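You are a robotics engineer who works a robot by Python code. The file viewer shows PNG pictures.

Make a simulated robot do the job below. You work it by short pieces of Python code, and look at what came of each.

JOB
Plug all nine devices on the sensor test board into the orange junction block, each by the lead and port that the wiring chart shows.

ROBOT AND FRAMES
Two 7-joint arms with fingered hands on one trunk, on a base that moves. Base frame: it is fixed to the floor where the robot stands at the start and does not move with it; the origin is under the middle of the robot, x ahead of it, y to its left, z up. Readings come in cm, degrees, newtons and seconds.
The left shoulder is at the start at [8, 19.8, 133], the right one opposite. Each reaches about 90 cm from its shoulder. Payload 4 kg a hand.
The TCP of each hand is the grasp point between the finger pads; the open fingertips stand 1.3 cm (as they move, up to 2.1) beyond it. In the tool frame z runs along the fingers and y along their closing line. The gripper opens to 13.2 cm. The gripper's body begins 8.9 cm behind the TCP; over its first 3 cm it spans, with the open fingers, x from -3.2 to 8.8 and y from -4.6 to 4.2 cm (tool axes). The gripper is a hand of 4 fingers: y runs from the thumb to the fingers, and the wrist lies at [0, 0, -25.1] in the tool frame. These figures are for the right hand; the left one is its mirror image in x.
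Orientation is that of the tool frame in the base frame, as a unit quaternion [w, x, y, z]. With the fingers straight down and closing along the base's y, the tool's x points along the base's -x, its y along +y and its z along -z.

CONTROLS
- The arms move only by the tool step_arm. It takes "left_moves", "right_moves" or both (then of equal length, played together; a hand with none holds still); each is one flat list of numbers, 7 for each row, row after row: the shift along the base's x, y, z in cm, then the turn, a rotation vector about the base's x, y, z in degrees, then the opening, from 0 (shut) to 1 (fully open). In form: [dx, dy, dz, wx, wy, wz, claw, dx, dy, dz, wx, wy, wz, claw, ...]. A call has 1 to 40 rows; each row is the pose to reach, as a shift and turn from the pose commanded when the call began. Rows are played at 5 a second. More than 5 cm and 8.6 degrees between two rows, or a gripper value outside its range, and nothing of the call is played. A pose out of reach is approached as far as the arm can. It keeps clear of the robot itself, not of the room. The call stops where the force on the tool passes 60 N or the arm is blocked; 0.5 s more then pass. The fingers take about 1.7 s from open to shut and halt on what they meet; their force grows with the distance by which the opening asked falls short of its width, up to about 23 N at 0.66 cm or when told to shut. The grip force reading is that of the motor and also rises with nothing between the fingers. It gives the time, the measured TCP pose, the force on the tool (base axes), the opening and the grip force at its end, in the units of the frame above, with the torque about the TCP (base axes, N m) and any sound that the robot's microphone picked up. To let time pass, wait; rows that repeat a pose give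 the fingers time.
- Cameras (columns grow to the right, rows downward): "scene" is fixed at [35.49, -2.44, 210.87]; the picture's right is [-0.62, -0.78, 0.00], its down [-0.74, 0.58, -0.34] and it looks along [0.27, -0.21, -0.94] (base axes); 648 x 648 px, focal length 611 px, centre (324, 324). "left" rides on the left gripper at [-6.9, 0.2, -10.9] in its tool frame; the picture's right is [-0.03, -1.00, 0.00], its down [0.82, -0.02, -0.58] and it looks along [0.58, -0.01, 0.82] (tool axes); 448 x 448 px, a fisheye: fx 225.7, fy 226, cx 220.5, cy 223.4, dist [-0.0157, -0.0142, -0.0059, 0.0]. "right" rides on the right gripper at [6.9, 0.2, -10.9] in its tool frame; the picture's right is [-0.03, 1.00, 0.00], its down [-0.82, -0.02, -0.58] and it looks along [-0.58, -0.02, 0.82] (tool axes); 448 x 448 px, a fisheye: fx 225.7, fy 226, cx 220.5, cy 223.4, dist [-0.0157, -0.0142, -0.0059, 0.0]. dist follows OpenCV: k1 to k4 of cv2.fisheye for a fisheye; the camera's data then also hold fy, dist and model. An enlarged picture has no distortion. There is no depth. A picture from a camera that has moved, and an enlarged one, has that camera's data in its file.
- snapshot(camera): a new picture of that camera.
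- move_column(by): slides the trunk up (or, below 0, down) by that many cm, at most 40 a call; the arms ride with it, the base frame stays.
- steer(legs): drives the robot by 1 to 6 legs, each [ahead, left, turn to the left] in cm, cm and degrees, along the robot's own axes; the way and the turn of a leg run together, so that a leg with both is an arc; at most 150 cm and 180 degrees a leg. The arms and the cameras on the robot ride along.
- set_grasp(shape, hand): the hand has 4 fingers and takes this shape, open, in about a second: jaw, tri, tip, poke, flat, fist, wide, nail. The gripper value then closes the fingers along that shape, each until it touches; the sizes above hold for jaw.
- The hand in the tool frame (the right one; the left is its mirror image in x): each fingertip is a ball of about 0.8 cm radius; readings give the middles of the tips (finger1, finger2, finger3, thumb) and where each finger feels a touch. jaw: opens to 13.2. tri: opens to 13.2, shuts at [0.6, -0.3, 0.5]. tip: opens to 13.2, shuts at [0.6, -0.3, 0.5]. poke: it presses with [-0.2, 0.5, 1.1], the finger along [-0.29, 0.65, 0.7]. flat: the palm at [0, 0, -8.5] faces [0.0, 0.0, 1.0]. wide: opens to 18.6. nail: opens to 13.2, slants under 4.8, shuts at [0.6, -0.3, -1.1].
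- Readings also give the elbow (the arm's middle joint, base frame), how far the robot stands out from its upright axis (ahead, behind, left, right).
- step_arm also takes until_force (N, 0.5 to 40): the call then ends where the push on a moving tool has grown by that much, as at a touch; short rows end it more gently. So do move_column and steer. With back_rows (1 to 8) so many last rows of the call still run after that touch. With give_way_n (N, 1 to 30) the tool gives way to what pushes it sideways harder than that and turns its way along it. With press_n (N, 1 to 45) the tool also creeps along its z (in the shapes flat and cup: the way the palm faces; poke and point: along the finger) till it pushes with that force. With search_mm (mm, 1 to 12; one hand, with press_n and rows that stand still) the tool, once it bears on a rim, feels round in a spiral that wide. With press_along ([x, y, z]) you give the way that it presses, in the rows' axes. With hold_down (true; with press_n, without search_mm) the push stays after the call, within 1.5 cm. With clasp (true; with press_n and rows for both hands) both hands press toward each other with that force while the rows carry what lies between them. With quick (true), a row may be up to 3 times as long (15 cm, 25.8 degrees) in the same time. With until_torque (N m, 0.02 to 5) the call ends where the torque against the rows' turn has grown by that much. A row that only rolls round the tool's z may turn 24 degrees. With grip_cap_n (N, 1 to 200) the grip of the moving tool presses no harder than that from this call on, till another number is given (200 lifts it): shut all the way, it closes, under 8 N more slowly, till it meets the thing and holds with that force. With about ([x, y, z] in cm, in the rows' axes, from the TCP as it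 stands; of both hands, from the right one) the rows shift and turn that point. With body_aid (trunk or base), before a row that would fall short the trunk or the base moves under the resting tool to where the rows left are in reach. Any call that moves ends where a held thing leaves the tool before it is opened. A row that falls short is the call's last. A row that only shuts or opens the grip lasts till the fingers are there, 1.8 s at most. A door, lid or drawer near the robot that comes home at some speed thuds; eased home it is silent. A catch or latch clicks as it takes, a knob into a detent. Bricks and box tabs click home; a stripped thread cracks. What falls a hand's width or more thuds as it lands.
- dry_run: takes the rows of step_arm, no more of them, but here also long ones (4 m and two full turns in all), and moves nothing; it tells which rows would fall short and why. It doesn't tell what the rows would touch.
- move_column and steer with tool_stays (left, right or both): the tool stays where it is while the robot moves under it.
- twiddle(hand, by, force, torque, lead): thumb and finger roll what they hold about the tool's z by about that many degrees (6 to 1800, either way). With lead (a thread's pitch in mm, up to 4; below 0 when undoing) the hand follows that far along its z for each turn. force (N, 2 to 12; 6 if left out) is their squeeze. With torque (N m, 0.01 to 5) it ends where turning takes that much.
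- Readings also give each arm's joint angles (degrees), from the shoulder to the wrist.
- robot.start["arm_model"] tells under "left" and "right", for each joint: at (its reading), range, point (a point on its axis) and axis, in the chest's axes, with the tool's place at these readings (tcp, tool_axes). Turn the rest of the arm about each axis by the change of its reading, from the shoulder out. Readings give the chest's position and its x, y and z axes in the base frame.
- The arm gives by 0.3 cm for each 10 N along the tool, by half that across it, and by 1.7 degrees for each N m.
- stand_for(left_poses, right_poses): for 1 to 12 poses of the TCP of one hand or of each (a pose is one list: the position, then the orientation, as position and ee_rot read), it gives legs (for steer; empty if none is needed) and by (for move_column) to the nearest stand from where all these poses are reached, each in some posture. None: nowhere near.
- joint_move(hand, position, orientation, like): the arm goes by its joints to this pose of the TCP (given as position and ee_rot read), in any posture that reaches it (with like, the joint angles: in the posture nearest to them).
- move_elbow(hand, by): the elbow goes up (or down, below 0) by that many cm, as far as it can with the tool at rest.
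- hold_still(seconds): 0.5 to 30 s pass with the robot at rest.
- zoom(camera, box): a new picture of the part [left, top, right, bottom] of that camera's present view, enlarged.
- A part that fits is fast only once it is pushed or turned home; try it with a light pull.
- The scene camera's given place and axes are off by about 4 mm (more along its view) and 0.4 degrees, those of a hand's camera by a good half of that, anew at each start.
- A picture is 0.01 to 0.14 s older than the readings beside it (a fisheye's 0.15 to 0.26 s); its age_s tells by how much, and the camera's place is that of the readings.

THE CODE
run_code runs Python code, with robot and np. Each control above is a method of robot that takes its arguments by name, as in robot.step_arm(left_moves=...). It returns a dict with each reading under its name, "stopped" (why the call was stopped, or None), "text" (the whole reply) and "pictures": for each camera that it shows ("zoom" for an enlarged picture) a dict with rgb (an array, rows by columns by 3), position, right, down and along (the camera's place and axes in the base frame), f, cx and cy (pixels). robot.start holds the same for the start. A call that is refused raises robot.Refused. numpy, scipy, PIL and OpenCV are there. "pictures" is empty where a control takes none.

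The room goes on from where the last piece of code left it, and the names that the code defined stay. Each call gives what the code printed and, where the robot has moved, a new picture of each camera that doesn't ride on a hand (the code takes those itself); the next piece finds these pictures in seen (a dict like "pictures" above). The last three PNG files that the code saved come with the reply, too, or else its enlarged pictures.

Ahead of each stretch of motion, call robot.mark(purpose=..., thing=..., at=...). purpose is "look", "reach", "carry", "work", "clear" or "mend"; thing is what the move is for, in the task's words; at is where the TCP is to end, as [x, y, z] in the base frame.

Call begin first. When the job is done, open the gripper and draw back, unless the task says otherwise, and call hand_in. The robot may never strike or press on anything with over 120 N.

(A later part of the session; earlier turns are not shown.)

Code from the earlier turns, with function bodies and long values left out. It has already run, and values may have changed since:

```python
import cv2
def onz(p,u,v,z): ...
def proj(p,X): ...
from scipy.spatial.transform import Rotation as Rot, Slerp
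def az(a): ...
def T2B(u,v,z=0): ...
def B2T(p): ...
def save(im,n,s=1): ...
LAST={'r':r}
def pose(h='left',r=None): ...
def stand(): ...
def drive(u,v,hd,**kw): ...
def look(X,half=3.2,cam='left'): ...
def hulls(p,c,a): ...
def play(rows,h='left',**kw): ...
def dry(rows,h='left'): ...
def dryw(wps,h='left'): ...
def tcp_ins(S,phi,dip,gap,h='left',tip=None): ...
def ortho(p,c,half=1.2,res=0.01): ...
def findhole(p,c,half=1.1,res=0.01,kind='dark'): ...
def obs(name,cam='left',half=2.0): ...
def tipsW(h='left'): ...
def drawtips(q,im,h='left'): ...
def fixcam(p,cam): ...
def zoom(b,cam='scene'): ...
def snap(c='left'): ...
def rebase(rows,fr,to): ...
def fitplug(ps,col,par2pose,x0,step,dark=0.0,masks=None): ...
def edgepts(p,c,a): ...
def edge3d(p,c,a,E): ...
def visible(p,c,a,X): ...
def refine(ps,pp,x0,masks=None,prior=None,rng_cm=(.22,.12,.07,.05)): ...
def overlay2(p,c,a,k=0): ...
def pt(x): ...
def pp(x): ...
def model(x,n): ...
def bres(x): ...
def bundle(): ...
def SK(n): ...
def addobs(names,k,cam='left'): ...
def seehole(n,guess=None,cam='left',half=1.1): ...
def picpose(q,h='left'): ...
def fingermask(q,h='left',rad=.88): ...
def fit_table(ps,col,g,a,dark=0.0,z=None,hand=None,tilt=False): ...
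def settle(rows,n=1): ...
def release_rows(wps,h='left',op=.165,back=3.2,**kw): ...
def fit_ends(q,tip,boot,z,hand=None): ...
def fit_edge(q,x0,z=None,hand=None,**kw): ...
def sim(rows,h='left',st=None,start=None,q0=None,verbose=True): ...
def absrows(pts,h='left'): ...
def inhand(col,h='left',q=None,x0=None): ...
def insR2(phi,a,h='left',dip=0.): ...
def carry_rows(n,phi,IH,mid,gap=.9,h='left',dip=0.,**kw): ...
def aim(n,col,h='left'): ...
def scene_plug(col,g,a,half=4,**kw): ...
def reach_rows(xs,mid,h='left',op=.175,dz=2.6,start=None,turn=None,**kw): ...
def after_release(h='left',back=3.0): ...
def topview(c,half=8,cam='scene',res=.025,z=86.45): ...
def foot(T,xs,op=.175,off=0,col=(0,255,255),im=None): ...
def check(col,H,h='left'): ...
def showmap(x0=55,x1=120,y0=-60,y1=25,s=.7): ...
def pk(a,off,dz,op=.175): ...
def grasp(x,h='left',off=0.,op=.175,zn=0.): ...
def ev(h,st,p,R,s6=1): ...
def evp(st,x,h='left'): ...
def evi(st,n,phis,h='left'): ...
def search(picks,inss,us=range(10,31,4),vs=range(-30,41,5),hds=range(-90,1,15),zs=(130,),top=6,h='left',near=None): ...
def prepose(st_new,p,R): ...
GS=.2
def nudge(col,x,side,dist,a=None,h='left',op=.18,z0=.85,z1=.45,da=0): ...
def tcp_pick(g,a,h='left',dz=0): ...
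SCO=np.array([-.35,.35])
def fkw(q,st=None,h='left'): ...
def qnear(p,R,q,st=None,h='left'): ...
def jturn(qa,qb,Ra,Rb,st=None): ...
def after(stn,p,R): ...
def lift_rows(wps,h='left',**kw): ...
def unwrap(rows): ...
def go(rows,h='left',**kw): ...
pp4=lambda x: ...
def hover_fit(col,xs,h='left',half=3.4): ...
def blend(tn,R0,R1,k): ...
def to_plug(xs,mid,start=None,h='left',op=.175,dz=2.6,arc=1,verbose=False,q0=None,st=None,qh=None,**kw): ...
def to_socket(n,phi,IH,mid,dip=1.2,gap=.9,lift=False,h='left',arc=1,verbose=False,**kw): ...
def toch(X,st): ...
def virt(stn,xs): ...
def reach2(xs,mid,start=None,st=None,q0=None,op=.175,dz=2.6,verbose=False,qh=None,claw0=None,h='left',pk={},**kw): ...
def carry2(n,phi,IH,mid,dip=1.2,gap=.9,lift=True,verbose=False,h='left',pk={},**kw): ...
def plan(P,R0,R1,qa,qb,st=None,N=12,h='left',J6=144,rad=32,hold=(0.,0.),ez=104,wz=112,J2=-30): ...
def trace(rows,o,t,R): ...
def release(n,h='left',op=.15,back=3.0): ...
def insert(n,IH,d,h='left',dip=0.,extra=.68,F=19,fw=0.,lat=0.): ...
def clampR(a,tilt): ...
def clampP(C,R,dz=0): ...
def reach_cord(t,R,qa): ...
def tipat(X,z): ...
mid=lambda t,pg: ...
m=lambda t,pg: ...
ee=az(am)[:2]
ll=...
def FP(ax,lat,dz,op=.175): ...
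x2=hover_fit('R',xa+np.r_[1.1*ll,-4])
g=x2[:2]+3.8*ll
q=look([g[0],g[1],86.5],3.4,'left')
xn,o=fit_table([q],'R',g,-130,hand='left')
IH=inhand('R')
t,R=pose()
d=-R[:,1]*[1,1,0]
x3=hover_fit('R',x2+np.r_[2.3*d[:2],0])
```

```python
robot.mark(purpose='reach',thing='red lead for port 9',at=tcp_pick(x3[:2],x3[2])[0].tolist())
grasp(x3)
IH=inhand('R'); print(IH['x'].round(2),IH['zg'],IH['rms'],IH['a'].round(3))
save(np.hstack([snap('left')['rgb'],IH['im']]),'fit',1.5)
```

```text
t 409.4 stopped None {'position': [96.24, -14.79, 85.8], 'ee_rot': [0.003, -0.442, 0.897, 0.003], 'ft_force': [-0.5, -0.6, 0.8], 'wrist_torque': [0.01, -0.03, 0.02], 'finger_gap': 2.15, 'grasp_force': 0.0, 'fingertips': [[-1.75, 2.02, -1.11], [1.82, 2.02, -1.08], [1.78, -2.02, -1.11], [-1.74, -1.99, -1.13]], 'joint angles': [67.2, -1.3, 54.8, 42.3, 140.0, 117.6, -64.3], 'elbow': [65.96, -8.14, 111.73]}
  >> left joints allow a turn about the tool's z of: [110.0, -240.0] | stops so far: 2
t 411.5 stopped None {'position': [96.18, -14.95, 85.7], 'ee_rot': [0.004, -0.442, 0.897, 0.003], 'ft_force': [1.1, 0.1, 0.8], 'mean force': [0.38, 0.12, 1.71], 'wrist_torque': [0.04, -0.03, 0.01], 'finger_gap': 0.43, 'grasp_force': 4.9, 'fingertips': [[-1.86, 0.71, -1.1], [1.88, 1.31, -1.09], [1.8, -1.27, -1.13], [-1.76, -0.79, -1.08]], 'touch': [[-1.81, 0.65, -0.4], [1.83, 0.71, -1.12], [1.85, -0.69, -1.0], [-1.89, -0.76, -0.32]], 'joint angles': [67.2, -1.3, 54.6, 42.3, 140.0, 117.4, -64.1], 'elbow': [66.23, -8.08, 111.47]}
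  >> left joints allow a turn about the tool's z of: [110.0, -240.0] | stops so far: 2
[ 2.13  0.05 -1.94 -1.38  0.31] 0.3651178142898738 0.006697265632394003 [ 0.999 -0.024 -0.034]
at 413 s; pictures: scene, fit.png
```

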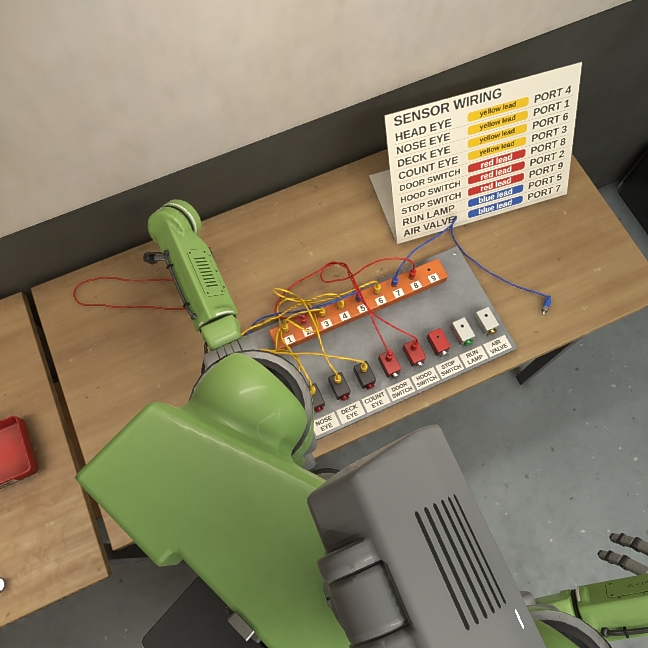

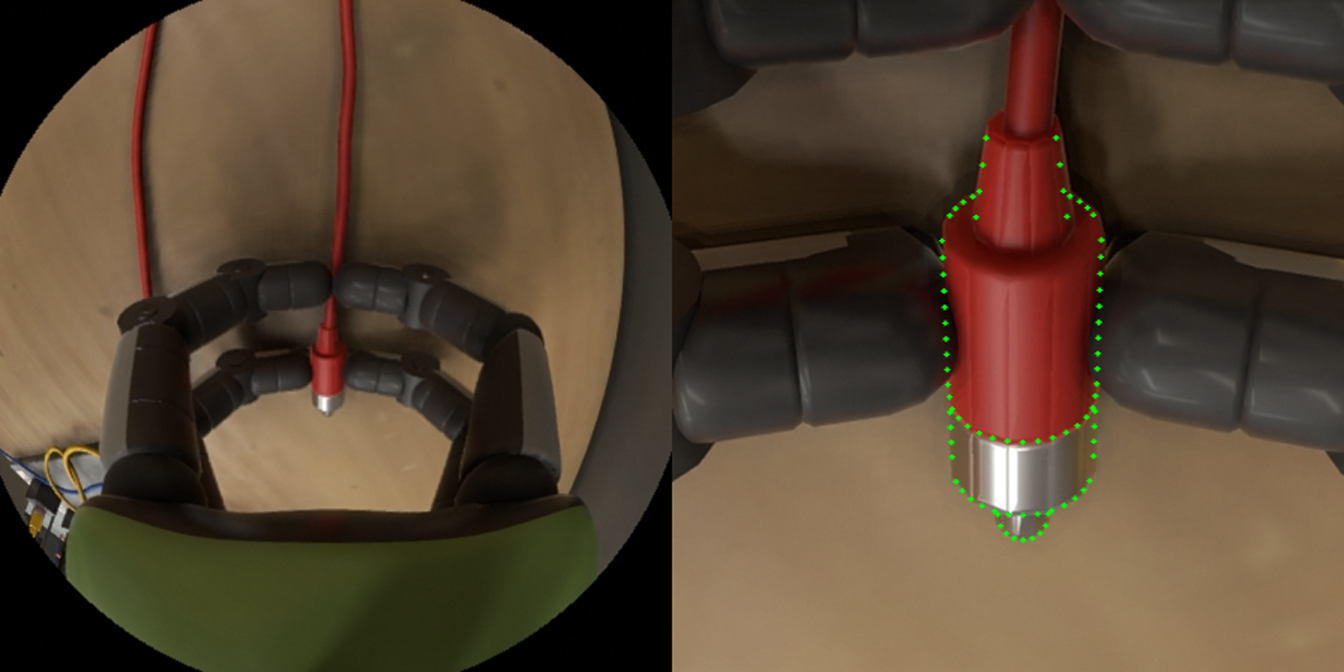

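```python
S=SK('P9'); robot.mark(purpose='carry',thing='red lead to port 9',at=(S+[0,0,5.5]).tolist())
play([[0,0,z,0,0,0,0] for z in (.6,1.4,2.6,4.4,6)])
drive(30,-1,-80)
print(B2T(pose()[0][:2]))
m=lambda t,p:[T2B(93,-9,100),T2B(86,-22,107),T2B(78,-32,107.5),T2B(73.8,-37,104),p+T2B(-2.6,0,3.6),p+T2B(-.8,0,1.2)]
rows,p2=carry2('P9',10,IH,m,dip=1.3,lift=False,verbose=True); dry(unwrap(rows))
save(snap('left')['rgb'],'lf',1.3)
```

```text
t 414.1 stopped None {'position': [96.13, -14.73, 91.69], 'ee_rot': [0.004, -0.442, 0.897, 0.002], 'ft_force': [0.0, 0.4, -0.4], 'wrist_torque': [-0.03, 0.01, 0.01], 'finger_gap': 0.4, 'grasp_force': 4.8, 'fingertips': [[-1.86, 0.71, -1.1], [1.88, 1.31, -1.09], [1.8, -1.27, -1.13], [-1.76, -0.79, -1.08]], 'touch': [None, [1.82, 0.69, -1.13], [1.91, -0.66, -1.15], None], 'joint angles': [67.2, -3.8, 64.5, 42.2, 133.3, 128.8, -71.0], 'elbow': [66.21, -8.29, 113.91]}
  >> left joints allow a turn about the tool's z of: [110.0, -260.0] | stops so far: 2
t 417.6 stopped None {'position': [94.53, -23.02, 91.65], 'ee_rot': [0.003, -0.441, 0.897, 0.003], 'ft_force': [0.4, -0.3, 0.5], 'wrist_torque': [0.03, 0.01, 0.02], 'finger_gap': 0.38, 'grasp_force': 4.7, 'fingertips': [[-1.86, 0.71, -1.1], [1.88, 1.31, -1.09], [1.8, -1.27, -1.13], [-1.76, -0.79, -1.08]], 'touch': [None, [1.7, 0.74, -1.14], [1.91, -0.67, -1.11], None], 'joint angles': [67.3, -3.7, 64.4, 42.1, 133.3, 128.8, -71.1], 'elbow': [64.68, -16.2, 113.78]}
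  >> stops so far: 2
stand [ 29.9  -1.4 -79.9 135.4] [41.2, 27.5, 69.8, 47.4]
[97.29224925  0.24399876]
sim n 17 wrist radius min 35.4 dist 36.7 56.8 margin 20.9 step 10.0 J2min -25.0 J6 119.0 143.0 end [-21.  -1.  38.  39.  53. 119. -27.]
[96.7 -1.1] 93.1 low [96. -3.] 93.0 wrist [96. -2.] 118.0 r 45.0 [ 64.  -6.  68.  43. 131. 130. -70.]
[95.4 -4. ] 95.9 low [95. -6.] 96.0 wrist [94. -6.] 121.0 r 43.0 [ 59. -11.  71.  51. 124. 136. -71.]
[94.  -6.9] 98.5 low [93. -8.] 98.0 wrist [ 90. -11.] 123.0 r 40.0 [ 51. -17.  74.  58. 115. 138. -70.]
[ 92.5 -10. ] 100.7 low [ 92. -11.] 100.0 wrist [ 86. -16.] 124.0 r 38.0 [ 42. -20.  73.  67. 105. 141. -71.]
[ 90.9 -13.2] 102.9 low [ 88. -17.] 102.0 wrist [ 82. -20.] 125.0 r 37.0 [ 33. -22.  72.  73.  96. 143. -71.]
[ 89.3 -16.4] 105.0 low [ 87. -20.] 103.0 wrist [ 78. -24.] 126.0 r 36.0 [ 24. -23.  72.  75.  88. 143. -69.]
[ 87.4 -19.7] 106.5 low [ 85. -23.] 105.0 wrist [ 73. -28.] 126.0 r 35.0 [ 15. -24.  72.  76.  81. 142. -67.]
[ 85.3 -23. ] 107.1 low [ 83. -26.] 105.0 wrist [ 69. -31.] 124.0 r 36.0 [  6. -25.  72.  74.  76. 140. -62.]
[ 82.8 -26.3] 107.3 low [ 80. -29.] 104.0 wrist [ 64. -34.] 122.0 r 36.0 [ -3. -24.  70.  72.  70. 138. -59.]
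[ 80.2 -29.4] 107.5 low [ 78. -31.] 104.0 wrist [ 60. -37.] 120.0 r 37.0 [-10. -22.  66.  70.  64. 137. -57.]
[ 77.6 -32.4] 107.3 low [ 75. -34.] 104.0 wrist [ 56. -39.] 118.0 r 39.0 [-17. -19.  64.  66.  59. 136. -54.]
[ 75.  -35.3] 106.2 low [ 73. -37.] 102.0 wrist [ 52. -41.] 114.0 r 40.0 [-23. -16.  60.  60.  56. 134. -50.]
[ 73.9 -37.2] 103.2 low [ 72. -38.] 99.0 wrist [ 50. -42.] 109.0 r 41.0 [-26. -12.  56.  52.  55. 130. -43.]
[ 75.6 -37.5] 99.4 low [ 74. -38.] 95.0 wrist [ 51. -42.] 103.0 r 42.0 [-24.  -7.  46.  48.  55. 124. -36.]
[ 77.2 -37.5] 96.9 low [ 76. -38.] 93.0 wrist [ 53. -42.] 98.0 r 42.0 [-22.  -3.  41.  41.  54. 120. -30.]
[ 78.  -37.5] 96.0 low [ 77. -38.] 92.0 wrist [ 53. -42.] 97.0 r 41.0 [-21.  -1.  38.  39.  53. 119. -27.]
[ 78.  -37.5] 96.0 low [ 77. -38.] 92.0 wrist [ 53. -42.] 97.0 r 41.0 [-21.  -1.  38.  39.  53. 119. -27.]
dry 17 every row is in reach
left fingertips at the last pose, as now bent (base frame): [[65.7, -54.2, 97.8], [65.7, -53.5, 94.3], [65.5, -56.1, 94.2], [65.6, -55.7, 97.8]]
at 418 s; pictures: scene, lf.png
```

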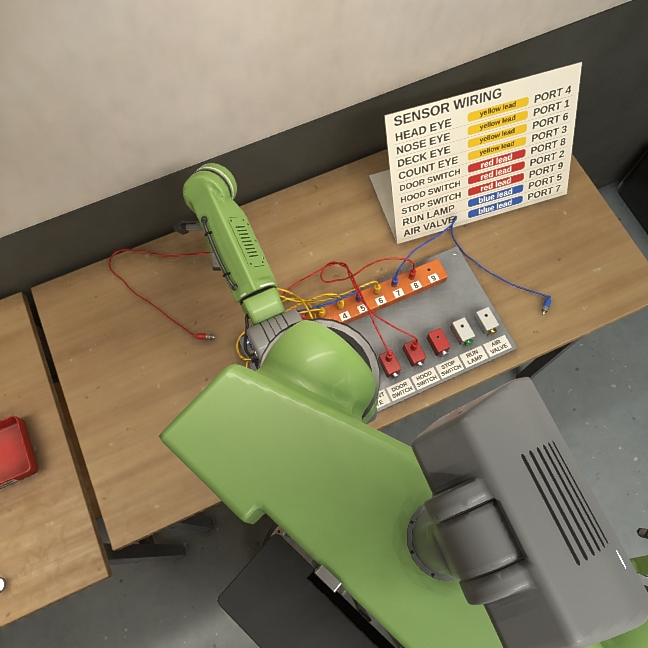

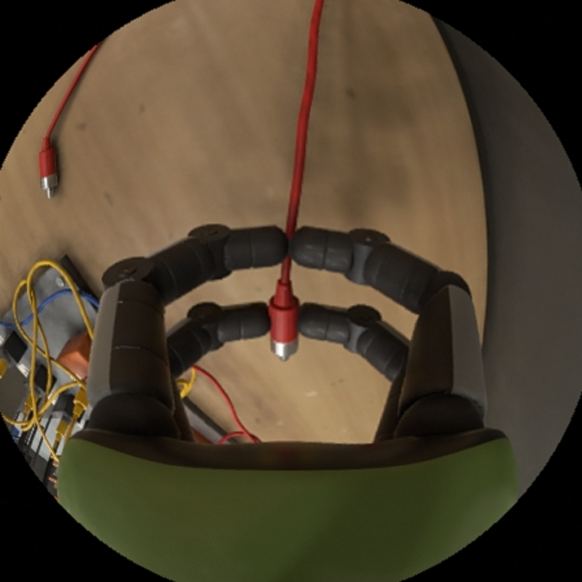

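```python
robot.mark(purpose='carry',thing='red lead to port 9',at=p2.tolist())
r=go(rows)
if not r['stopped']: IH,H,d=aim('P9','R')
```

```text
t 422.0 stopped None {'position': [66.79, -54.96, 95.95], 'ee_rot': [0.699, 0.034, 0.714, -0.016], 'ft_force': [-0.3, -0.1, 0.6], 'wrist_torque': [0.01, -0.02, -0.01], 'finger_gap': 0.38, 'grasp_force': 4.8, 'fingertips': [[-1.76, 0.54, -1.07], [1.88, 1.31, -1.09], [1.78, -1.17, -1.09], [-1.76, -0.79, -1.08]], 'touch': [None, [1.77, 0.71, -1.01], [1.88, -0.57, -1.08], None], 'joint angles': [-20.9, -5.1, 48.3, 30.8, 53.1, 118.7, -25.1], 'elbow': [46.97, -24.94, 108.91]}
  >> left joints allow a turn about the tool's z of: [150.0, -200.0] | stops so far: 2
inhand [ 2.13  0.05 -2.73 -1.25  0.39] zg 0.45 rms 0.008 tilt [-0.07   0.008 -0.998] hole-model [-0.07  0.22  0.04] 0.81 d [-0.15  0.05 -0.95]
at 424 s; pictures: scene, fit.png
```

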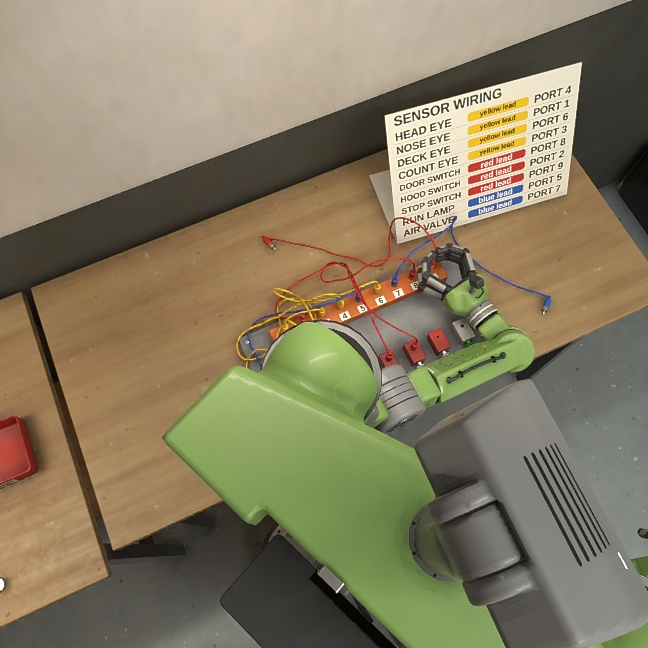

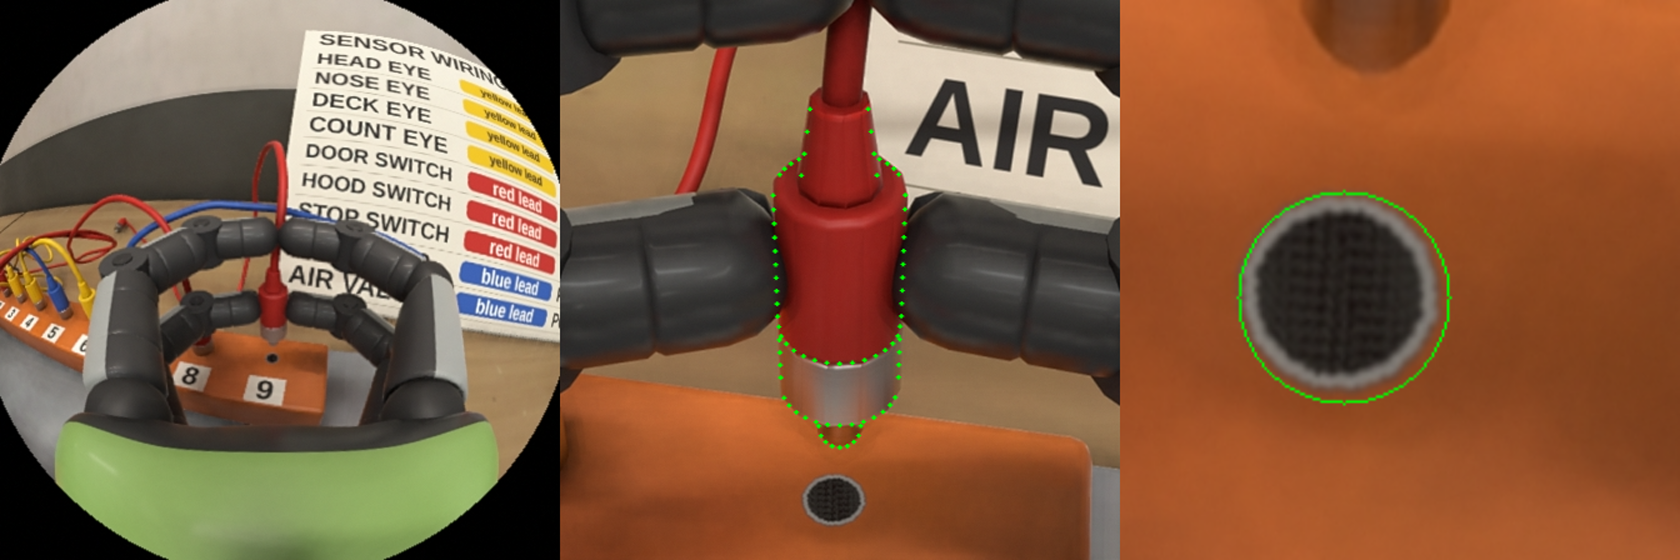

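```python
ok=insert('P9',IH,d,dip=1.1,fw=.1,lat=.08); print(ok); I=check('R',H)
```

```text
t 426.5 stopped stopped in row 9 (left hand): the force on the tool changed by as much as was asked; the commanded pose now lies on the row's line, as far along as the tool got {'position': [66.53, -54.83, 94.47], 'ee_rot': [0.701, 0.033, 0.712, -0.017], 'ft_force': [1.0, 0.5, -0.5], 'wrist_torque': [-0.01, -0.02, -0.02], 'finger_gap': 0.29, 'grasp_force': 10.0, 'fingertips': [[-1.76, 0.54, -1.07], [1.88, 1.31, -1.09], [1.86, -1.22, -1.2], [-1.76, -0.79, -1.08]], 'touch': [None, [1.93, 0.68, -0.97], [1.87, -0.52, -1.05], None], 'joint angles': [-21.2, -2.1, 44.9, 27.4, 53.0, 119.0, -21.5], 'elbow': [46.98, -26.47, 109.06]}
  >> left joints allow a turn about the tool's z of: [160.0, -200.0] | stops so far: 2 | stopped in row 9 (left hand): the force on the tool changed by as much as was asked; the commanded pose now lies on the row's line, as far along as the tool got
depth 0.54
shift [0.15 0.03]
t 428.3 stopped None {'position': [66.65, -54.77, 93.67], 'ee_rot': [0.701, 0.033, 0.712, -0.02], 'ft_force': [0.5, 1.5, 11.9], 'wrist_torque': [0.08, 0.14, 0.01], 'finger_gap': 0.12, 'grasp_force': 22.5, 'fingertips': [[-1.81, 0.45, -1.11], [1.77, 1.18, -1.21], [1.75, -1.09, -1.18], [-1.89, -0.76, -1.04]], 'touch': [None, [1.89, 0.78, -1.12], [1.84, -0.6, -0.89], None], 'joint angles': [-20.9, -0.1, 42.4, 26.4, 53.4, 118.3, -19.3], 'elbow': [47.02, -26.65, 108.37]}
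  >> left joints allow a turn about the tool's z of: [160.0, -200.0] | heard: snap | stops so far: 2
depth 1.34
True
after [ 2.1   0.11 -0.07  0.25  0.56] tip-hole [ 0.3  -0.04 -1.32] [-0.013  0.021 -1.   ]
at 428 s; pictures: scene, fit.png
```

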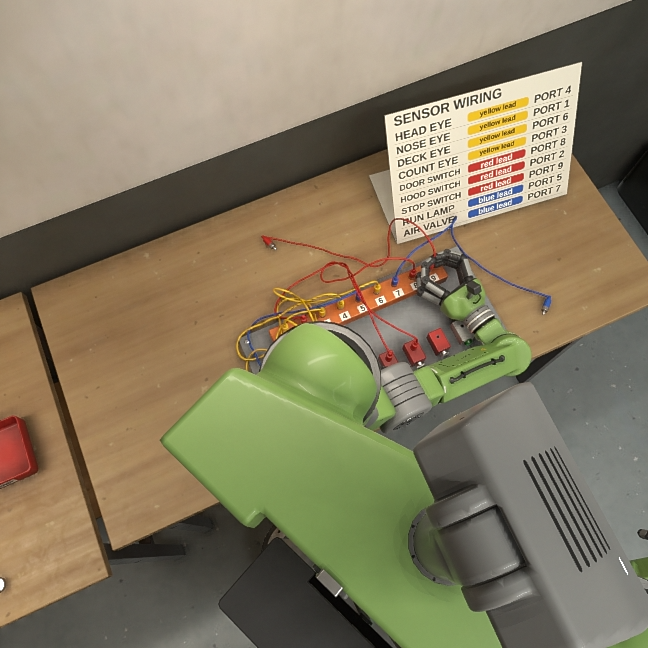

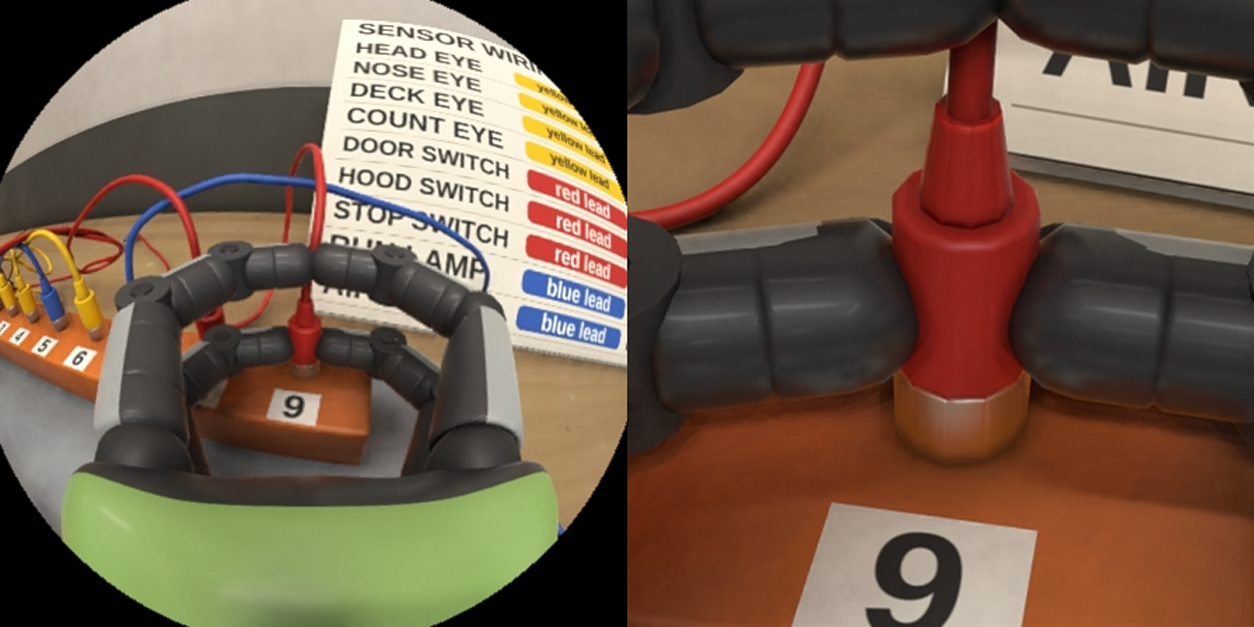

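```python
sc=snap('scene'); g=onz(sc,268,242,86.45); print(g)
T=topview(g,7); save(T['img'],'top',1.2)
showmap(55,112,-75,-5,.6)
```

```text
[ 94.62714573 -33.1247204   86.45      ]
at 428 s; pictures: top.png, map.png
```

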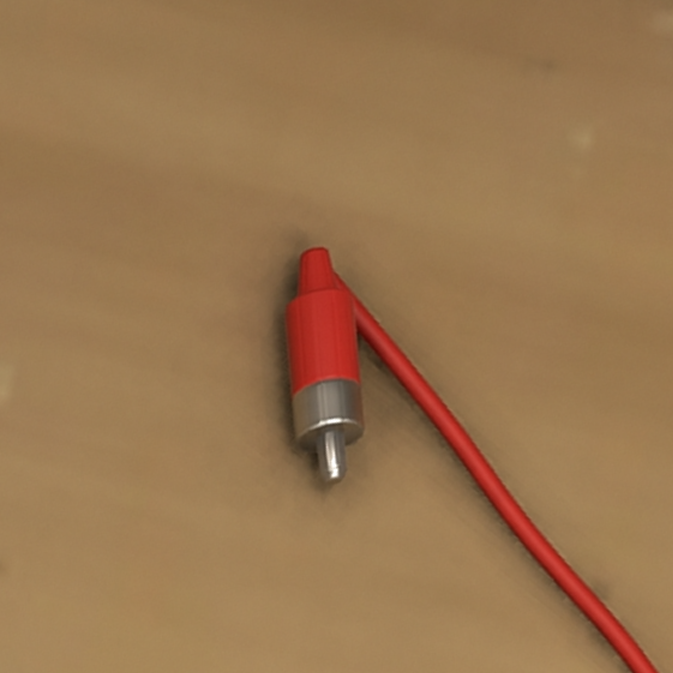

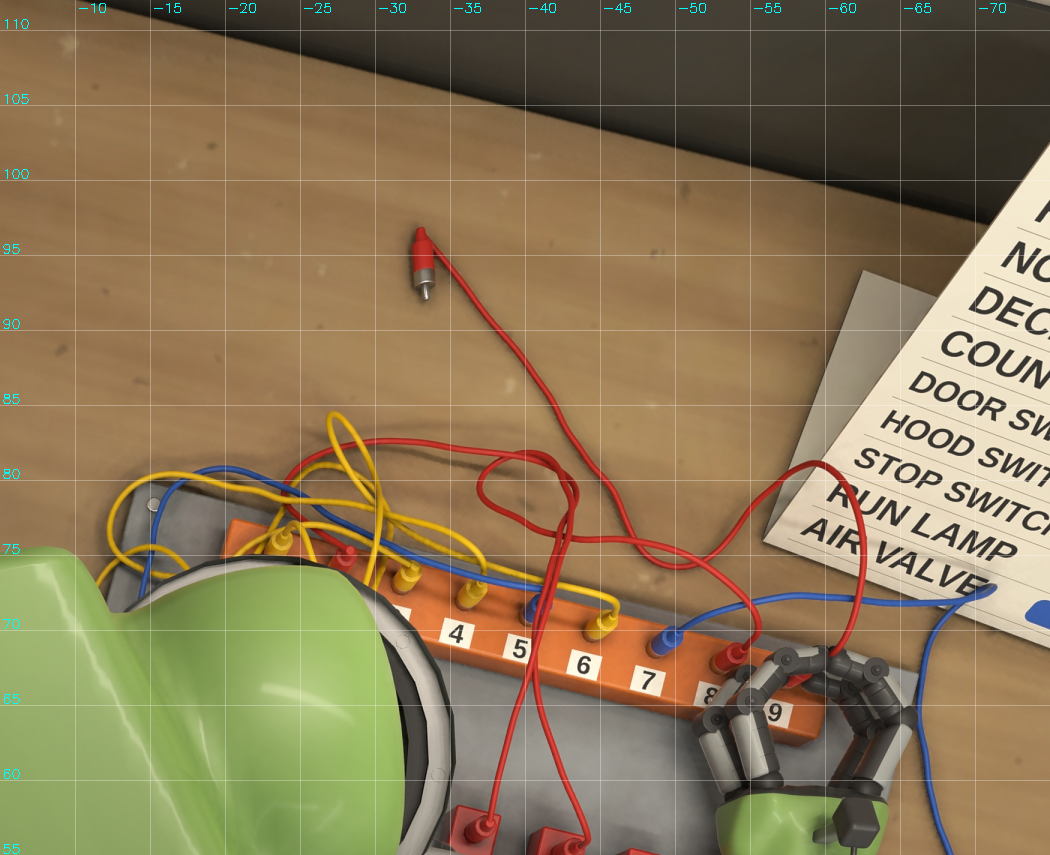

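```python
xs,im=scene_plug('R',[94.7,-33.1],-176); print(xs.round(2),B2T(xs[:2]),SCO)
t,R=pose(); q=look(t+R@[-6,0,-12],8,'scene'); I2=cv2.resize(q['rgb'],None,fx=1.5,fy=1.5)
for h_,col in((6.9,(0,255,255)),(8.8,(255,0,255)),(10.5,(255,255,0))):
    for z in(-8.9,-10.9,-12.9,-14.9):
        u=proj(q,t+R@[-h_,.2,z]-np.r_[SCO,0])*1.5; cv2.circle(I2,tuple(int(a) for a in u),3,col,-1)
save(I2,'cam')
for a in (184,165,148,135,120,105): print(a,round(evp(stand(),[xs[0],xs[1],a]),1),ev('left',stand(),*tcp_pick(xs[:2],a))[1].round())
```

```text
[  94.49  -32.83 -175.05] [99.60190711 -9.28940987] [-0.35  0.35]
184 25.7 [  57.   20.   24.   54.  138.  121. -104.]
165 25.5 [  56.   21.   23.   54.  139.  121. -122.]
148 25.3 [  55.   21.   23.   54.  139.  121. -139.]
135 21.9 [  55.   16.   38.   40.  142.  115. -148.]
120 14.4 [  54.   12.   58.   16.  148.  104. -157.]
105 2.7 [  54.   12.   65.    5.  150.   98. -169.]
at 428 s; pictures: cam.png
```

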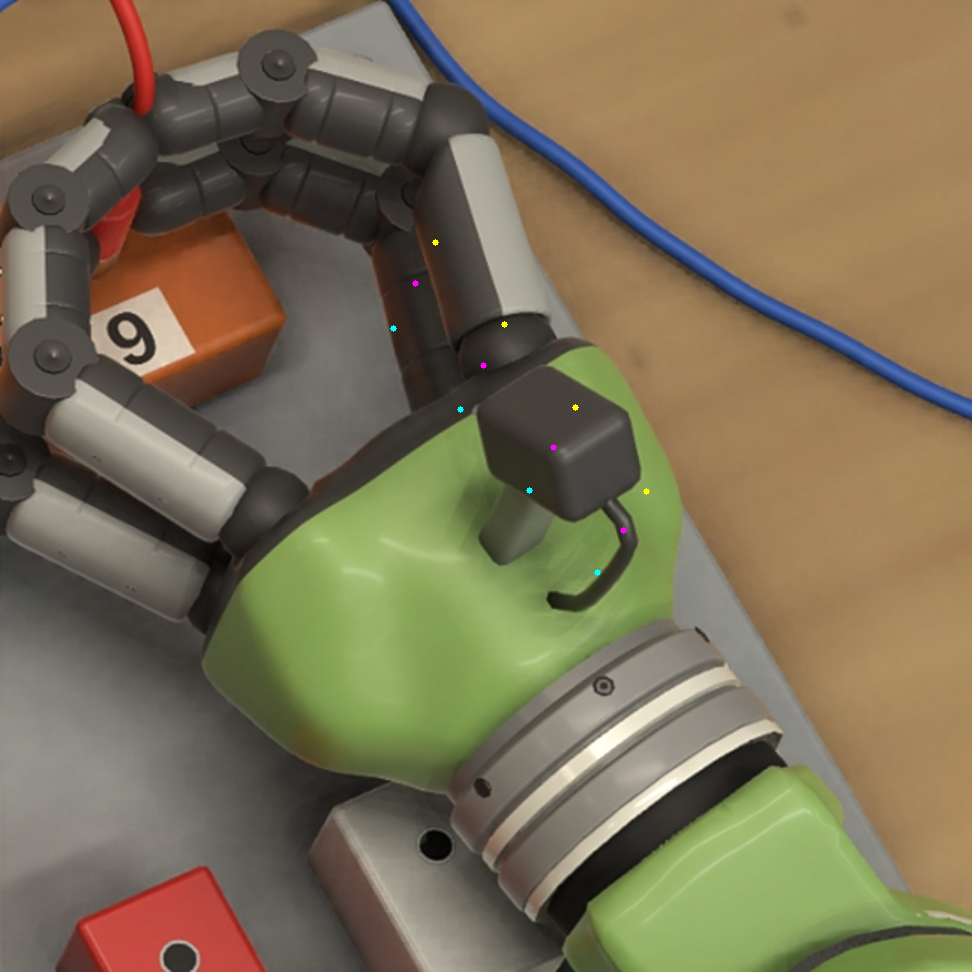

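```python
PITCH=18
xf=np.r_[xs[:2]+1.8*az(xs[2])[:2],xs[2]]
m=lambda t,pg:[t+T2B(-.8,0,6),T2B(74.8,-32,107),T2B(81,-22,108.5),T2B(92,-13,105),pg+T2B(-1.8,-1,7),pg+T2B(-.3,-.1,2.5)]
st0=after_release()
rows,pg=reach2(xf,m,start=st0,claw0=.15,op=.17,dz=2.8,verbose=True)
for a in rows[-6:]:
    Rr=Rot.from_rotvec(np.radians(a[3:6])).as_matrix()@st0[1]; p=st0[0]+a[:3]; print(B2T((p+Rr@[-10.2,0,-13.5])[:2]).round(1))
PITCH=.5
```

```text
sim n 17 wrist radius min 31.7 dist 34.0 56.0 margin 22.8 step 11.1 J2min -34.0 J6 111.0 140.0 end [ 51.  -3.  43.  66. 134. 111. -94.]
[ 74.4 -37.8] 96.5 low [ 73. -38.] 92.0 wrist [ 50. -42.] 98.0 r 42.0 [-26.  -4.  49.  31.  53. 126. -29.]
[ 74.1 -37.7] 100.3 low [ 72. -38.] 96.0 wrist [ 50. -43.] 105.0 r 43.0 [-25.  -9.  58.  38.  55. 129. -38.]
[ 74.2 -36. ] 104.2 low [ 72. -37.] 100.0 wrist [ 51. -42.] 110.0 r 41.0 [-25. -16.  65.  46.  55. 133. -47.]
[ 74.6 -32.7] 106.7 low [ 73. -34.] 103.0 wrist [ 52. -39.] 114.0 r 38.0 [-23. -24.  69.  57.  53. 137. -55.]
[ 76.1 -28.9] 107.7 low [ 74. -30.] 104.0 wrist [ 54. -36.] 117.0 r 36.0 [-19. -30.  71.  67.  55. 139. -62.]
[ 78.3 -25.4] 108.3 low [ 76. -27.] 105.0 wrist [ 57. -33.] 119.0 r 33.0 [-13. -34.  72.  75.  58. 140. -68.]
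[ 80.9 -22.1] 108.5 low [ 78. -24.] 105.0 wrist [ 61. -31.] 121.0 r 32.0 [ -6. -34.  71.  81.  62. 139. -74.]
[ 83.8 -19.2] 108.2 low [ 81. -21.] 105.0 wrist [ 66. -29.] 123.0 r 32.0 [  3. -33.  70.  84.  69. 137. -78.]
[ 86.9 -16.5] 107.3 low [ 84. -18.] 104.0 wrist [ 70. -26.] 123.0 r 32.0 [ 13. -32.  70.  85.  79. 133. -81.]
[ 90.2 -14.1] 106.0 low [ 87. -16.] 104.0 wrist [ 75. -23.] 124.0 r 33.0 [ 23. -28.  67.  86.  90. 129. -85.]
[ 93.3 -12.3] 103.9 low [ 90. -14.] 102.0 wrist [ 79. -20.] 123.0 r 34.0 [ 32. -23.  63.  84. 101. 126. -89.]
[ 95.8 -11.2] 100.8 low [ 92. -13.] 99.0 wrist [ 84. -17.] 122.0 r 37.0 [ 39. -18.  59.  80. 111. 122. -91.]
[ 97.8 -10.3] 97.1 low [ 94. -12.] 96.0 wrist [ 87. -15.] 119.0 r 39.0 [ 44. -14.  56.  74. 121. 118. -92.]
[99.3 -9.5] 93.3 low [ 95. -11.] 93.0 wrist [ 91. -12.] 117.0 r 41.0 [ 50.  -8.  49.  70. 130. 115. -95.]
[99.9 -9.2] 90.5 low [ 98. -10.] 90.0 wrist [ 92. -12.] 114.0 r 43.0 [ 51.  -5.  46.  66. 133. 112. -94.]
[100.   -9.1] 89.2 low [ 98. -10.] 89.0 wrist [ 93. -12.] 113.0 r 43.0 [ 51.  -3.  43.  66. 134. 111. -94.]
[100.   -9.1] 89.2 low [ 98. -10.] 89.0 wrist [ 93. -12.] 113.0 r 43.0 [ 51.  -3.  43.  66. 134. 111. -94.]
[ 97.1 -11. ]
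[100.6  -9.3]
[103.6  -7.6]
[104.9  -7.4]
[105.3  -7.4]
[105.3  -7.4]
at 428 s; pictures: none, as the robot has not moved
```

```python
release('P9')
PITCH=18
rows,pg=reach2(xf,m,op=.17,dz=2.8); r=dry(unwrap(rows)); PITCH=.5
if 'every row' in r['text']:
    robot.mark(purpose='reach',thing='free plug of the port 9 lead',at=pg.tolist()); r=go(rows)
    x2=hover_fit('R',xs)
```

```text
t 429.5 stopped None {'position': [63.74, -54.62, 94.43], 'ee_rot': [0.701, 0.033, 0.712, -0.018], 'ft_force': [0.7, 0.7, -0.3], 'wrist_torque': [0.04, 0.0, 0.02], 'finger_gap': 1.97, 'grasp_force': 0.1, 'fingertips': [[-1.8, 1.74, -1.13], [1.76, 1.87, -1.01], [1.84, -1.83, -1.07], [-1.94, -1.8, -1.15]], 'joint angles': [-25.1, -0.8, 44.4, 26.2, 51.2, 124.5, -23.9], 'elbow': [45.86, -26.3, 108.53]}
  >> left joints allow a turn about the tool's z of: [150.0, -200.0] | stops so far: 2
sim n 17 wrist radius min 31.7 dist 34.0 56.3 margin 23.2 step 13.6 J2min -34.0 J6 111.0 139.0 end [ 51.  -3.  42.  66. 134. 111. -94.]
dry 17 every row is in reach
left fingertips at the last pose, as now bent (base frame): [[96.1, -30.9, 90.9], [92.8, -31.1, 89.6], [93.0, -34.7, 89.7], [96.5, -34.4, 90.9]]
t 434.2 stopped None {'position': [94.91, -32.93, 89.36], 'ee_rot': [0.158, -0.045, 0.986, 0.008], 'ft_force': [0.0, 0.2, 0.1], 'wrist_torque': [-0.02, -0.01, -0.01], 'finger_gap': 2.21, 'grasp_force': 0.2, 'fingertips': [[-1.75, 1.89, -1.07], [1.85, 1.98, -1.11], [1.83, -1.96, -1.1], [-1.9, -1.91, -1.1]], 'joint angles': [51.2, -7.5, 54.8, 58.8, 134.0, 110.5, -93.3], 'elbow': [60.56, -18.84, 108.33]}
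  >> left joints allow a turn about the tool's z of: [80.0, -270.0] | stops so far: 2
fit [  94.23  -32.45 -173.86] moved [-0.26  0.38  1.19] rms 0.008
at 434 s; pictures: scene, fit.png
```

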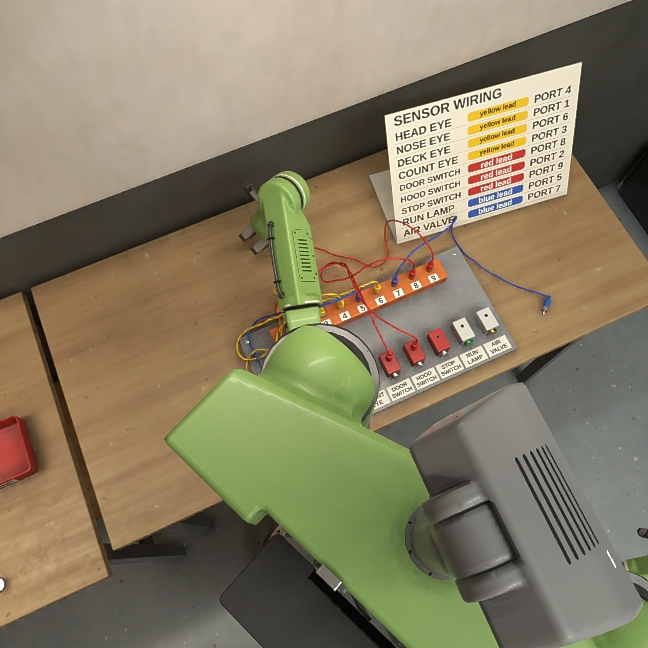

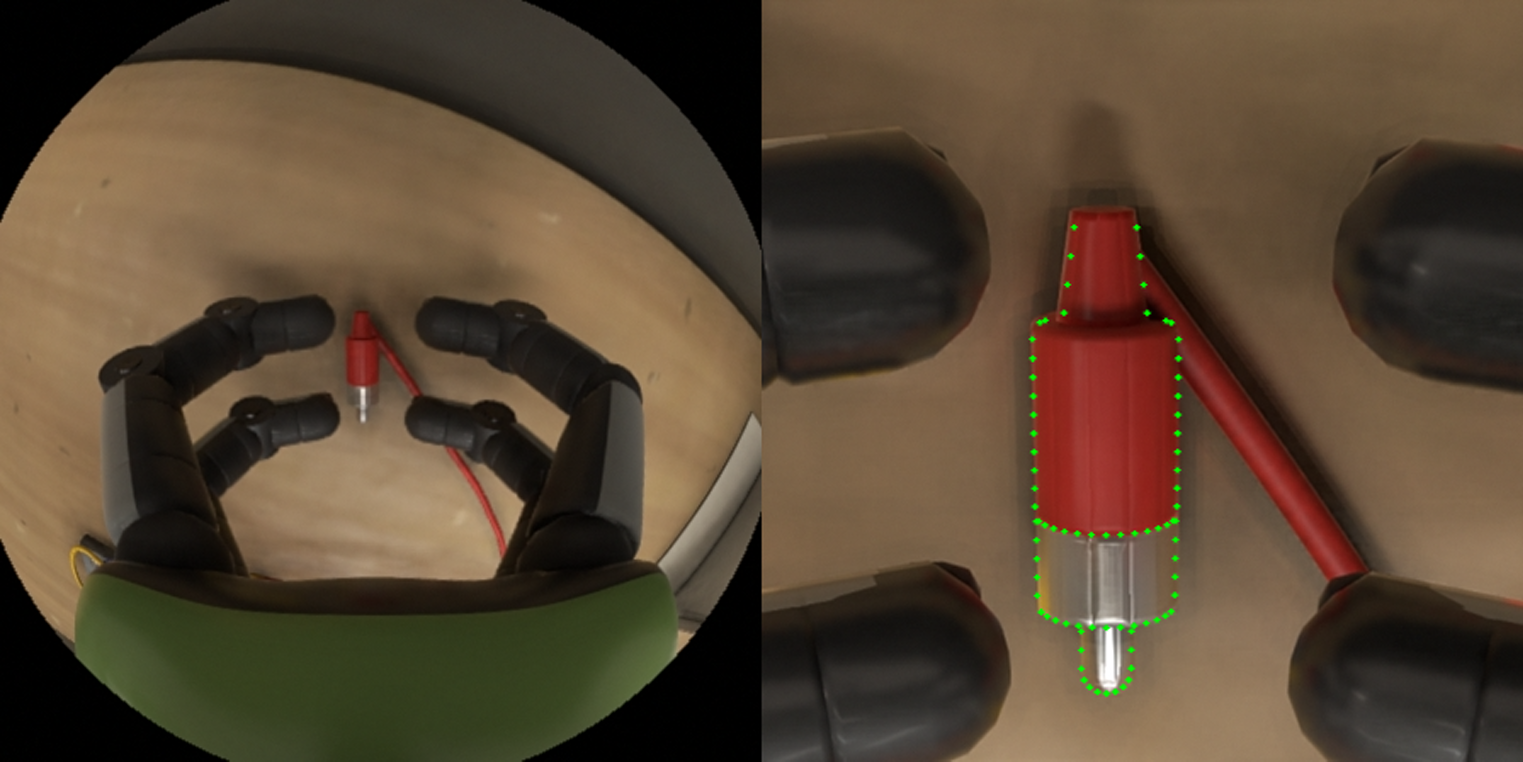

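```python
def lean(x,ax,dz,pitch=18,off=0):
    global PITCH
    PITCH=pitch; p,R=tcp_pick(x[:2]+(ax+GS)*az(x[2])[:2],x[2],dz=dz); PITCH=.5
    return p+off*R[:,1],R
a0=x2[2]%360; x2[2]=a0
xt=np.r_[T2B(95.2,-5.8)[:2],152.]
robot.mark(purpose='work',thing='turn the free red plug clear of its cord and the wall',at=lean(xt,1.4,.35)[0].tolist())
r=play(absrows([(*lean(x2,1.5,z,off=.25),.17) for z in (2.0,1.0,.5,.35)]))
if abs(r['left_ft_force'][2])<3:
    r=play([[0,0,0,0,0,0,0]],grip_cap_n=4)
    save(np.hstack([snap('left')['rgb'],look(np.r_[x2[:2],86.5],3.6)['rgb']]),'fit',1.4)
```

```text
t 435.2 stopped None {'position': [94.77, -32.01, 86.67], 'ee_rot': [0.157, -0.05, 0.986, 0.007], 'ft_force': [-0.4, 0.5, 0.3], 'wrist_torque': [0.0, -0.04, 0.01], 'finger_gap': 2.21, 'grasp_force': 0.0, 'fingertips': [[-1.75, 1.89, -1.07], [1.85, 1.98, -1.11], [1.83, -1.96, -1.1], [-1.9, -1.91, -1.1]], 'joint angles': [52.2, -7.9, 51.6, 59.0, 136.6, 106.2, -90.8], 'elbow': [59.76, -18.37, 107.57]}
  >> left joints allow a turn about the tool's z of: [90.0, -270.0] | stops so far: 2
t 436.9 stopped None {'position': [94.75, -32.0, 86.71], 'ee_rot': [0.157, -0.051, 0.986, 0.007], 'ft_force': [0.1, 0.1, 0.0], 'mean force': [0.12, -0.02, 0.36], 'wrist_torque': [0.02, 0.03, 0.01], 'finger_gap': 0.0, 'grasp_force': 1.7, 'fingertips': [[-1.84, 0.6, -0.84], [1.82, 1.47, -1.04], [1.76, -1.46, -1.16], [-1.87, -0.58, -0.76]], 'touch': [None, [1.85, 0.56, -0.87], [1.89, -0.63, -0.73], None], 'joint angles': [52.2, -8.0, 51.7, 59.1, 136.6, 106.3, -90.8], 'elbow': [59.76, -18.37, 107.57]}
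  >> left joints allow a turn about the tool's z of: [90.0, -270.0] | stops so far: 2
at 437 s; pictures: scene, fit.png
```

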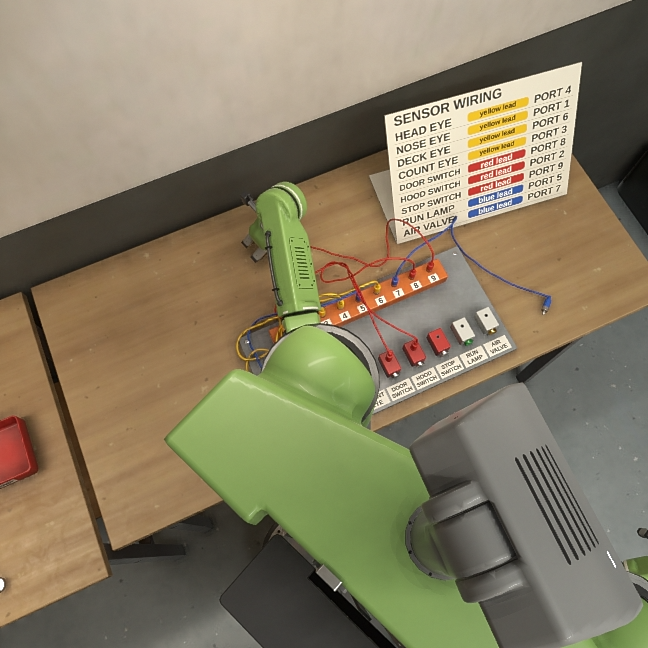

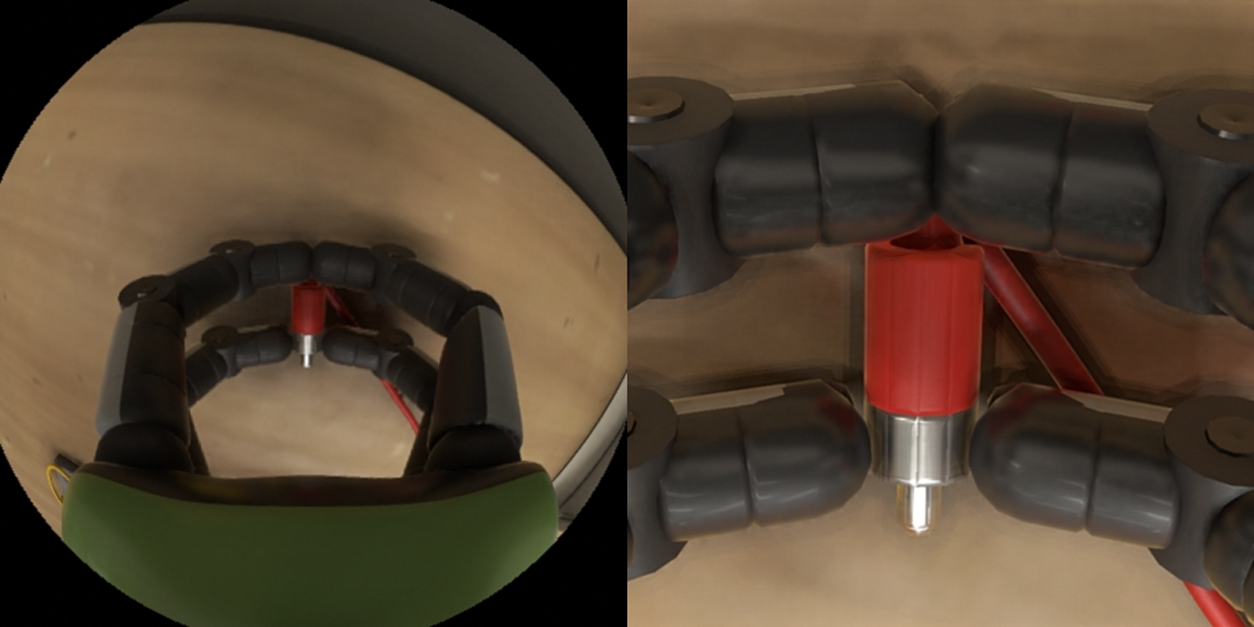

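```python
ss=[.04,.14,.3,.48,.66,.83,.95,1]
pts=[(*lean(x2+(xt-x2)*s,1.5,.4,off=.25*(1-s)),0) for s in ss]
pts+=[(pts[-1][0],pts[-1][1],.175)]
r=play(absrows(pts))
x3=hover_fit('R',xt)
```

```text
t 439.7 stopped None {'position': [91.66, -28.59, 86.62], 'ee_rot': [0.151, 0.238, 0.959, -0.035], 'ft_force': [0.4, 0.6, 0.1], 'wrist_torque': [-0.01, -0.01, -0.01], 'finger_gap': 2.36, 'grasp_force': 0.1, 'fingertips': [[-1.73, 1.92, -1.09], [1.89, 1.91, -1.05], [1.81, -1.97, -1.19], [-1.75, -1.96, -1.14]], 'joint angles': [60.9, -21.6, 58.2, 67.4, 149.7, 104.3, -131.3], 'elbow': [55.72, -15.02, 106.59]}
  >> left joints allow a turn about the tool's z of: [40.0, -310.0] | stops so far: 2
fit [ 91.1  -28.43 152.1 ] moved [ 0.05 -0.05  0.1 ] rms 0.016
at 440 s; pictures: scene, fit.png
```

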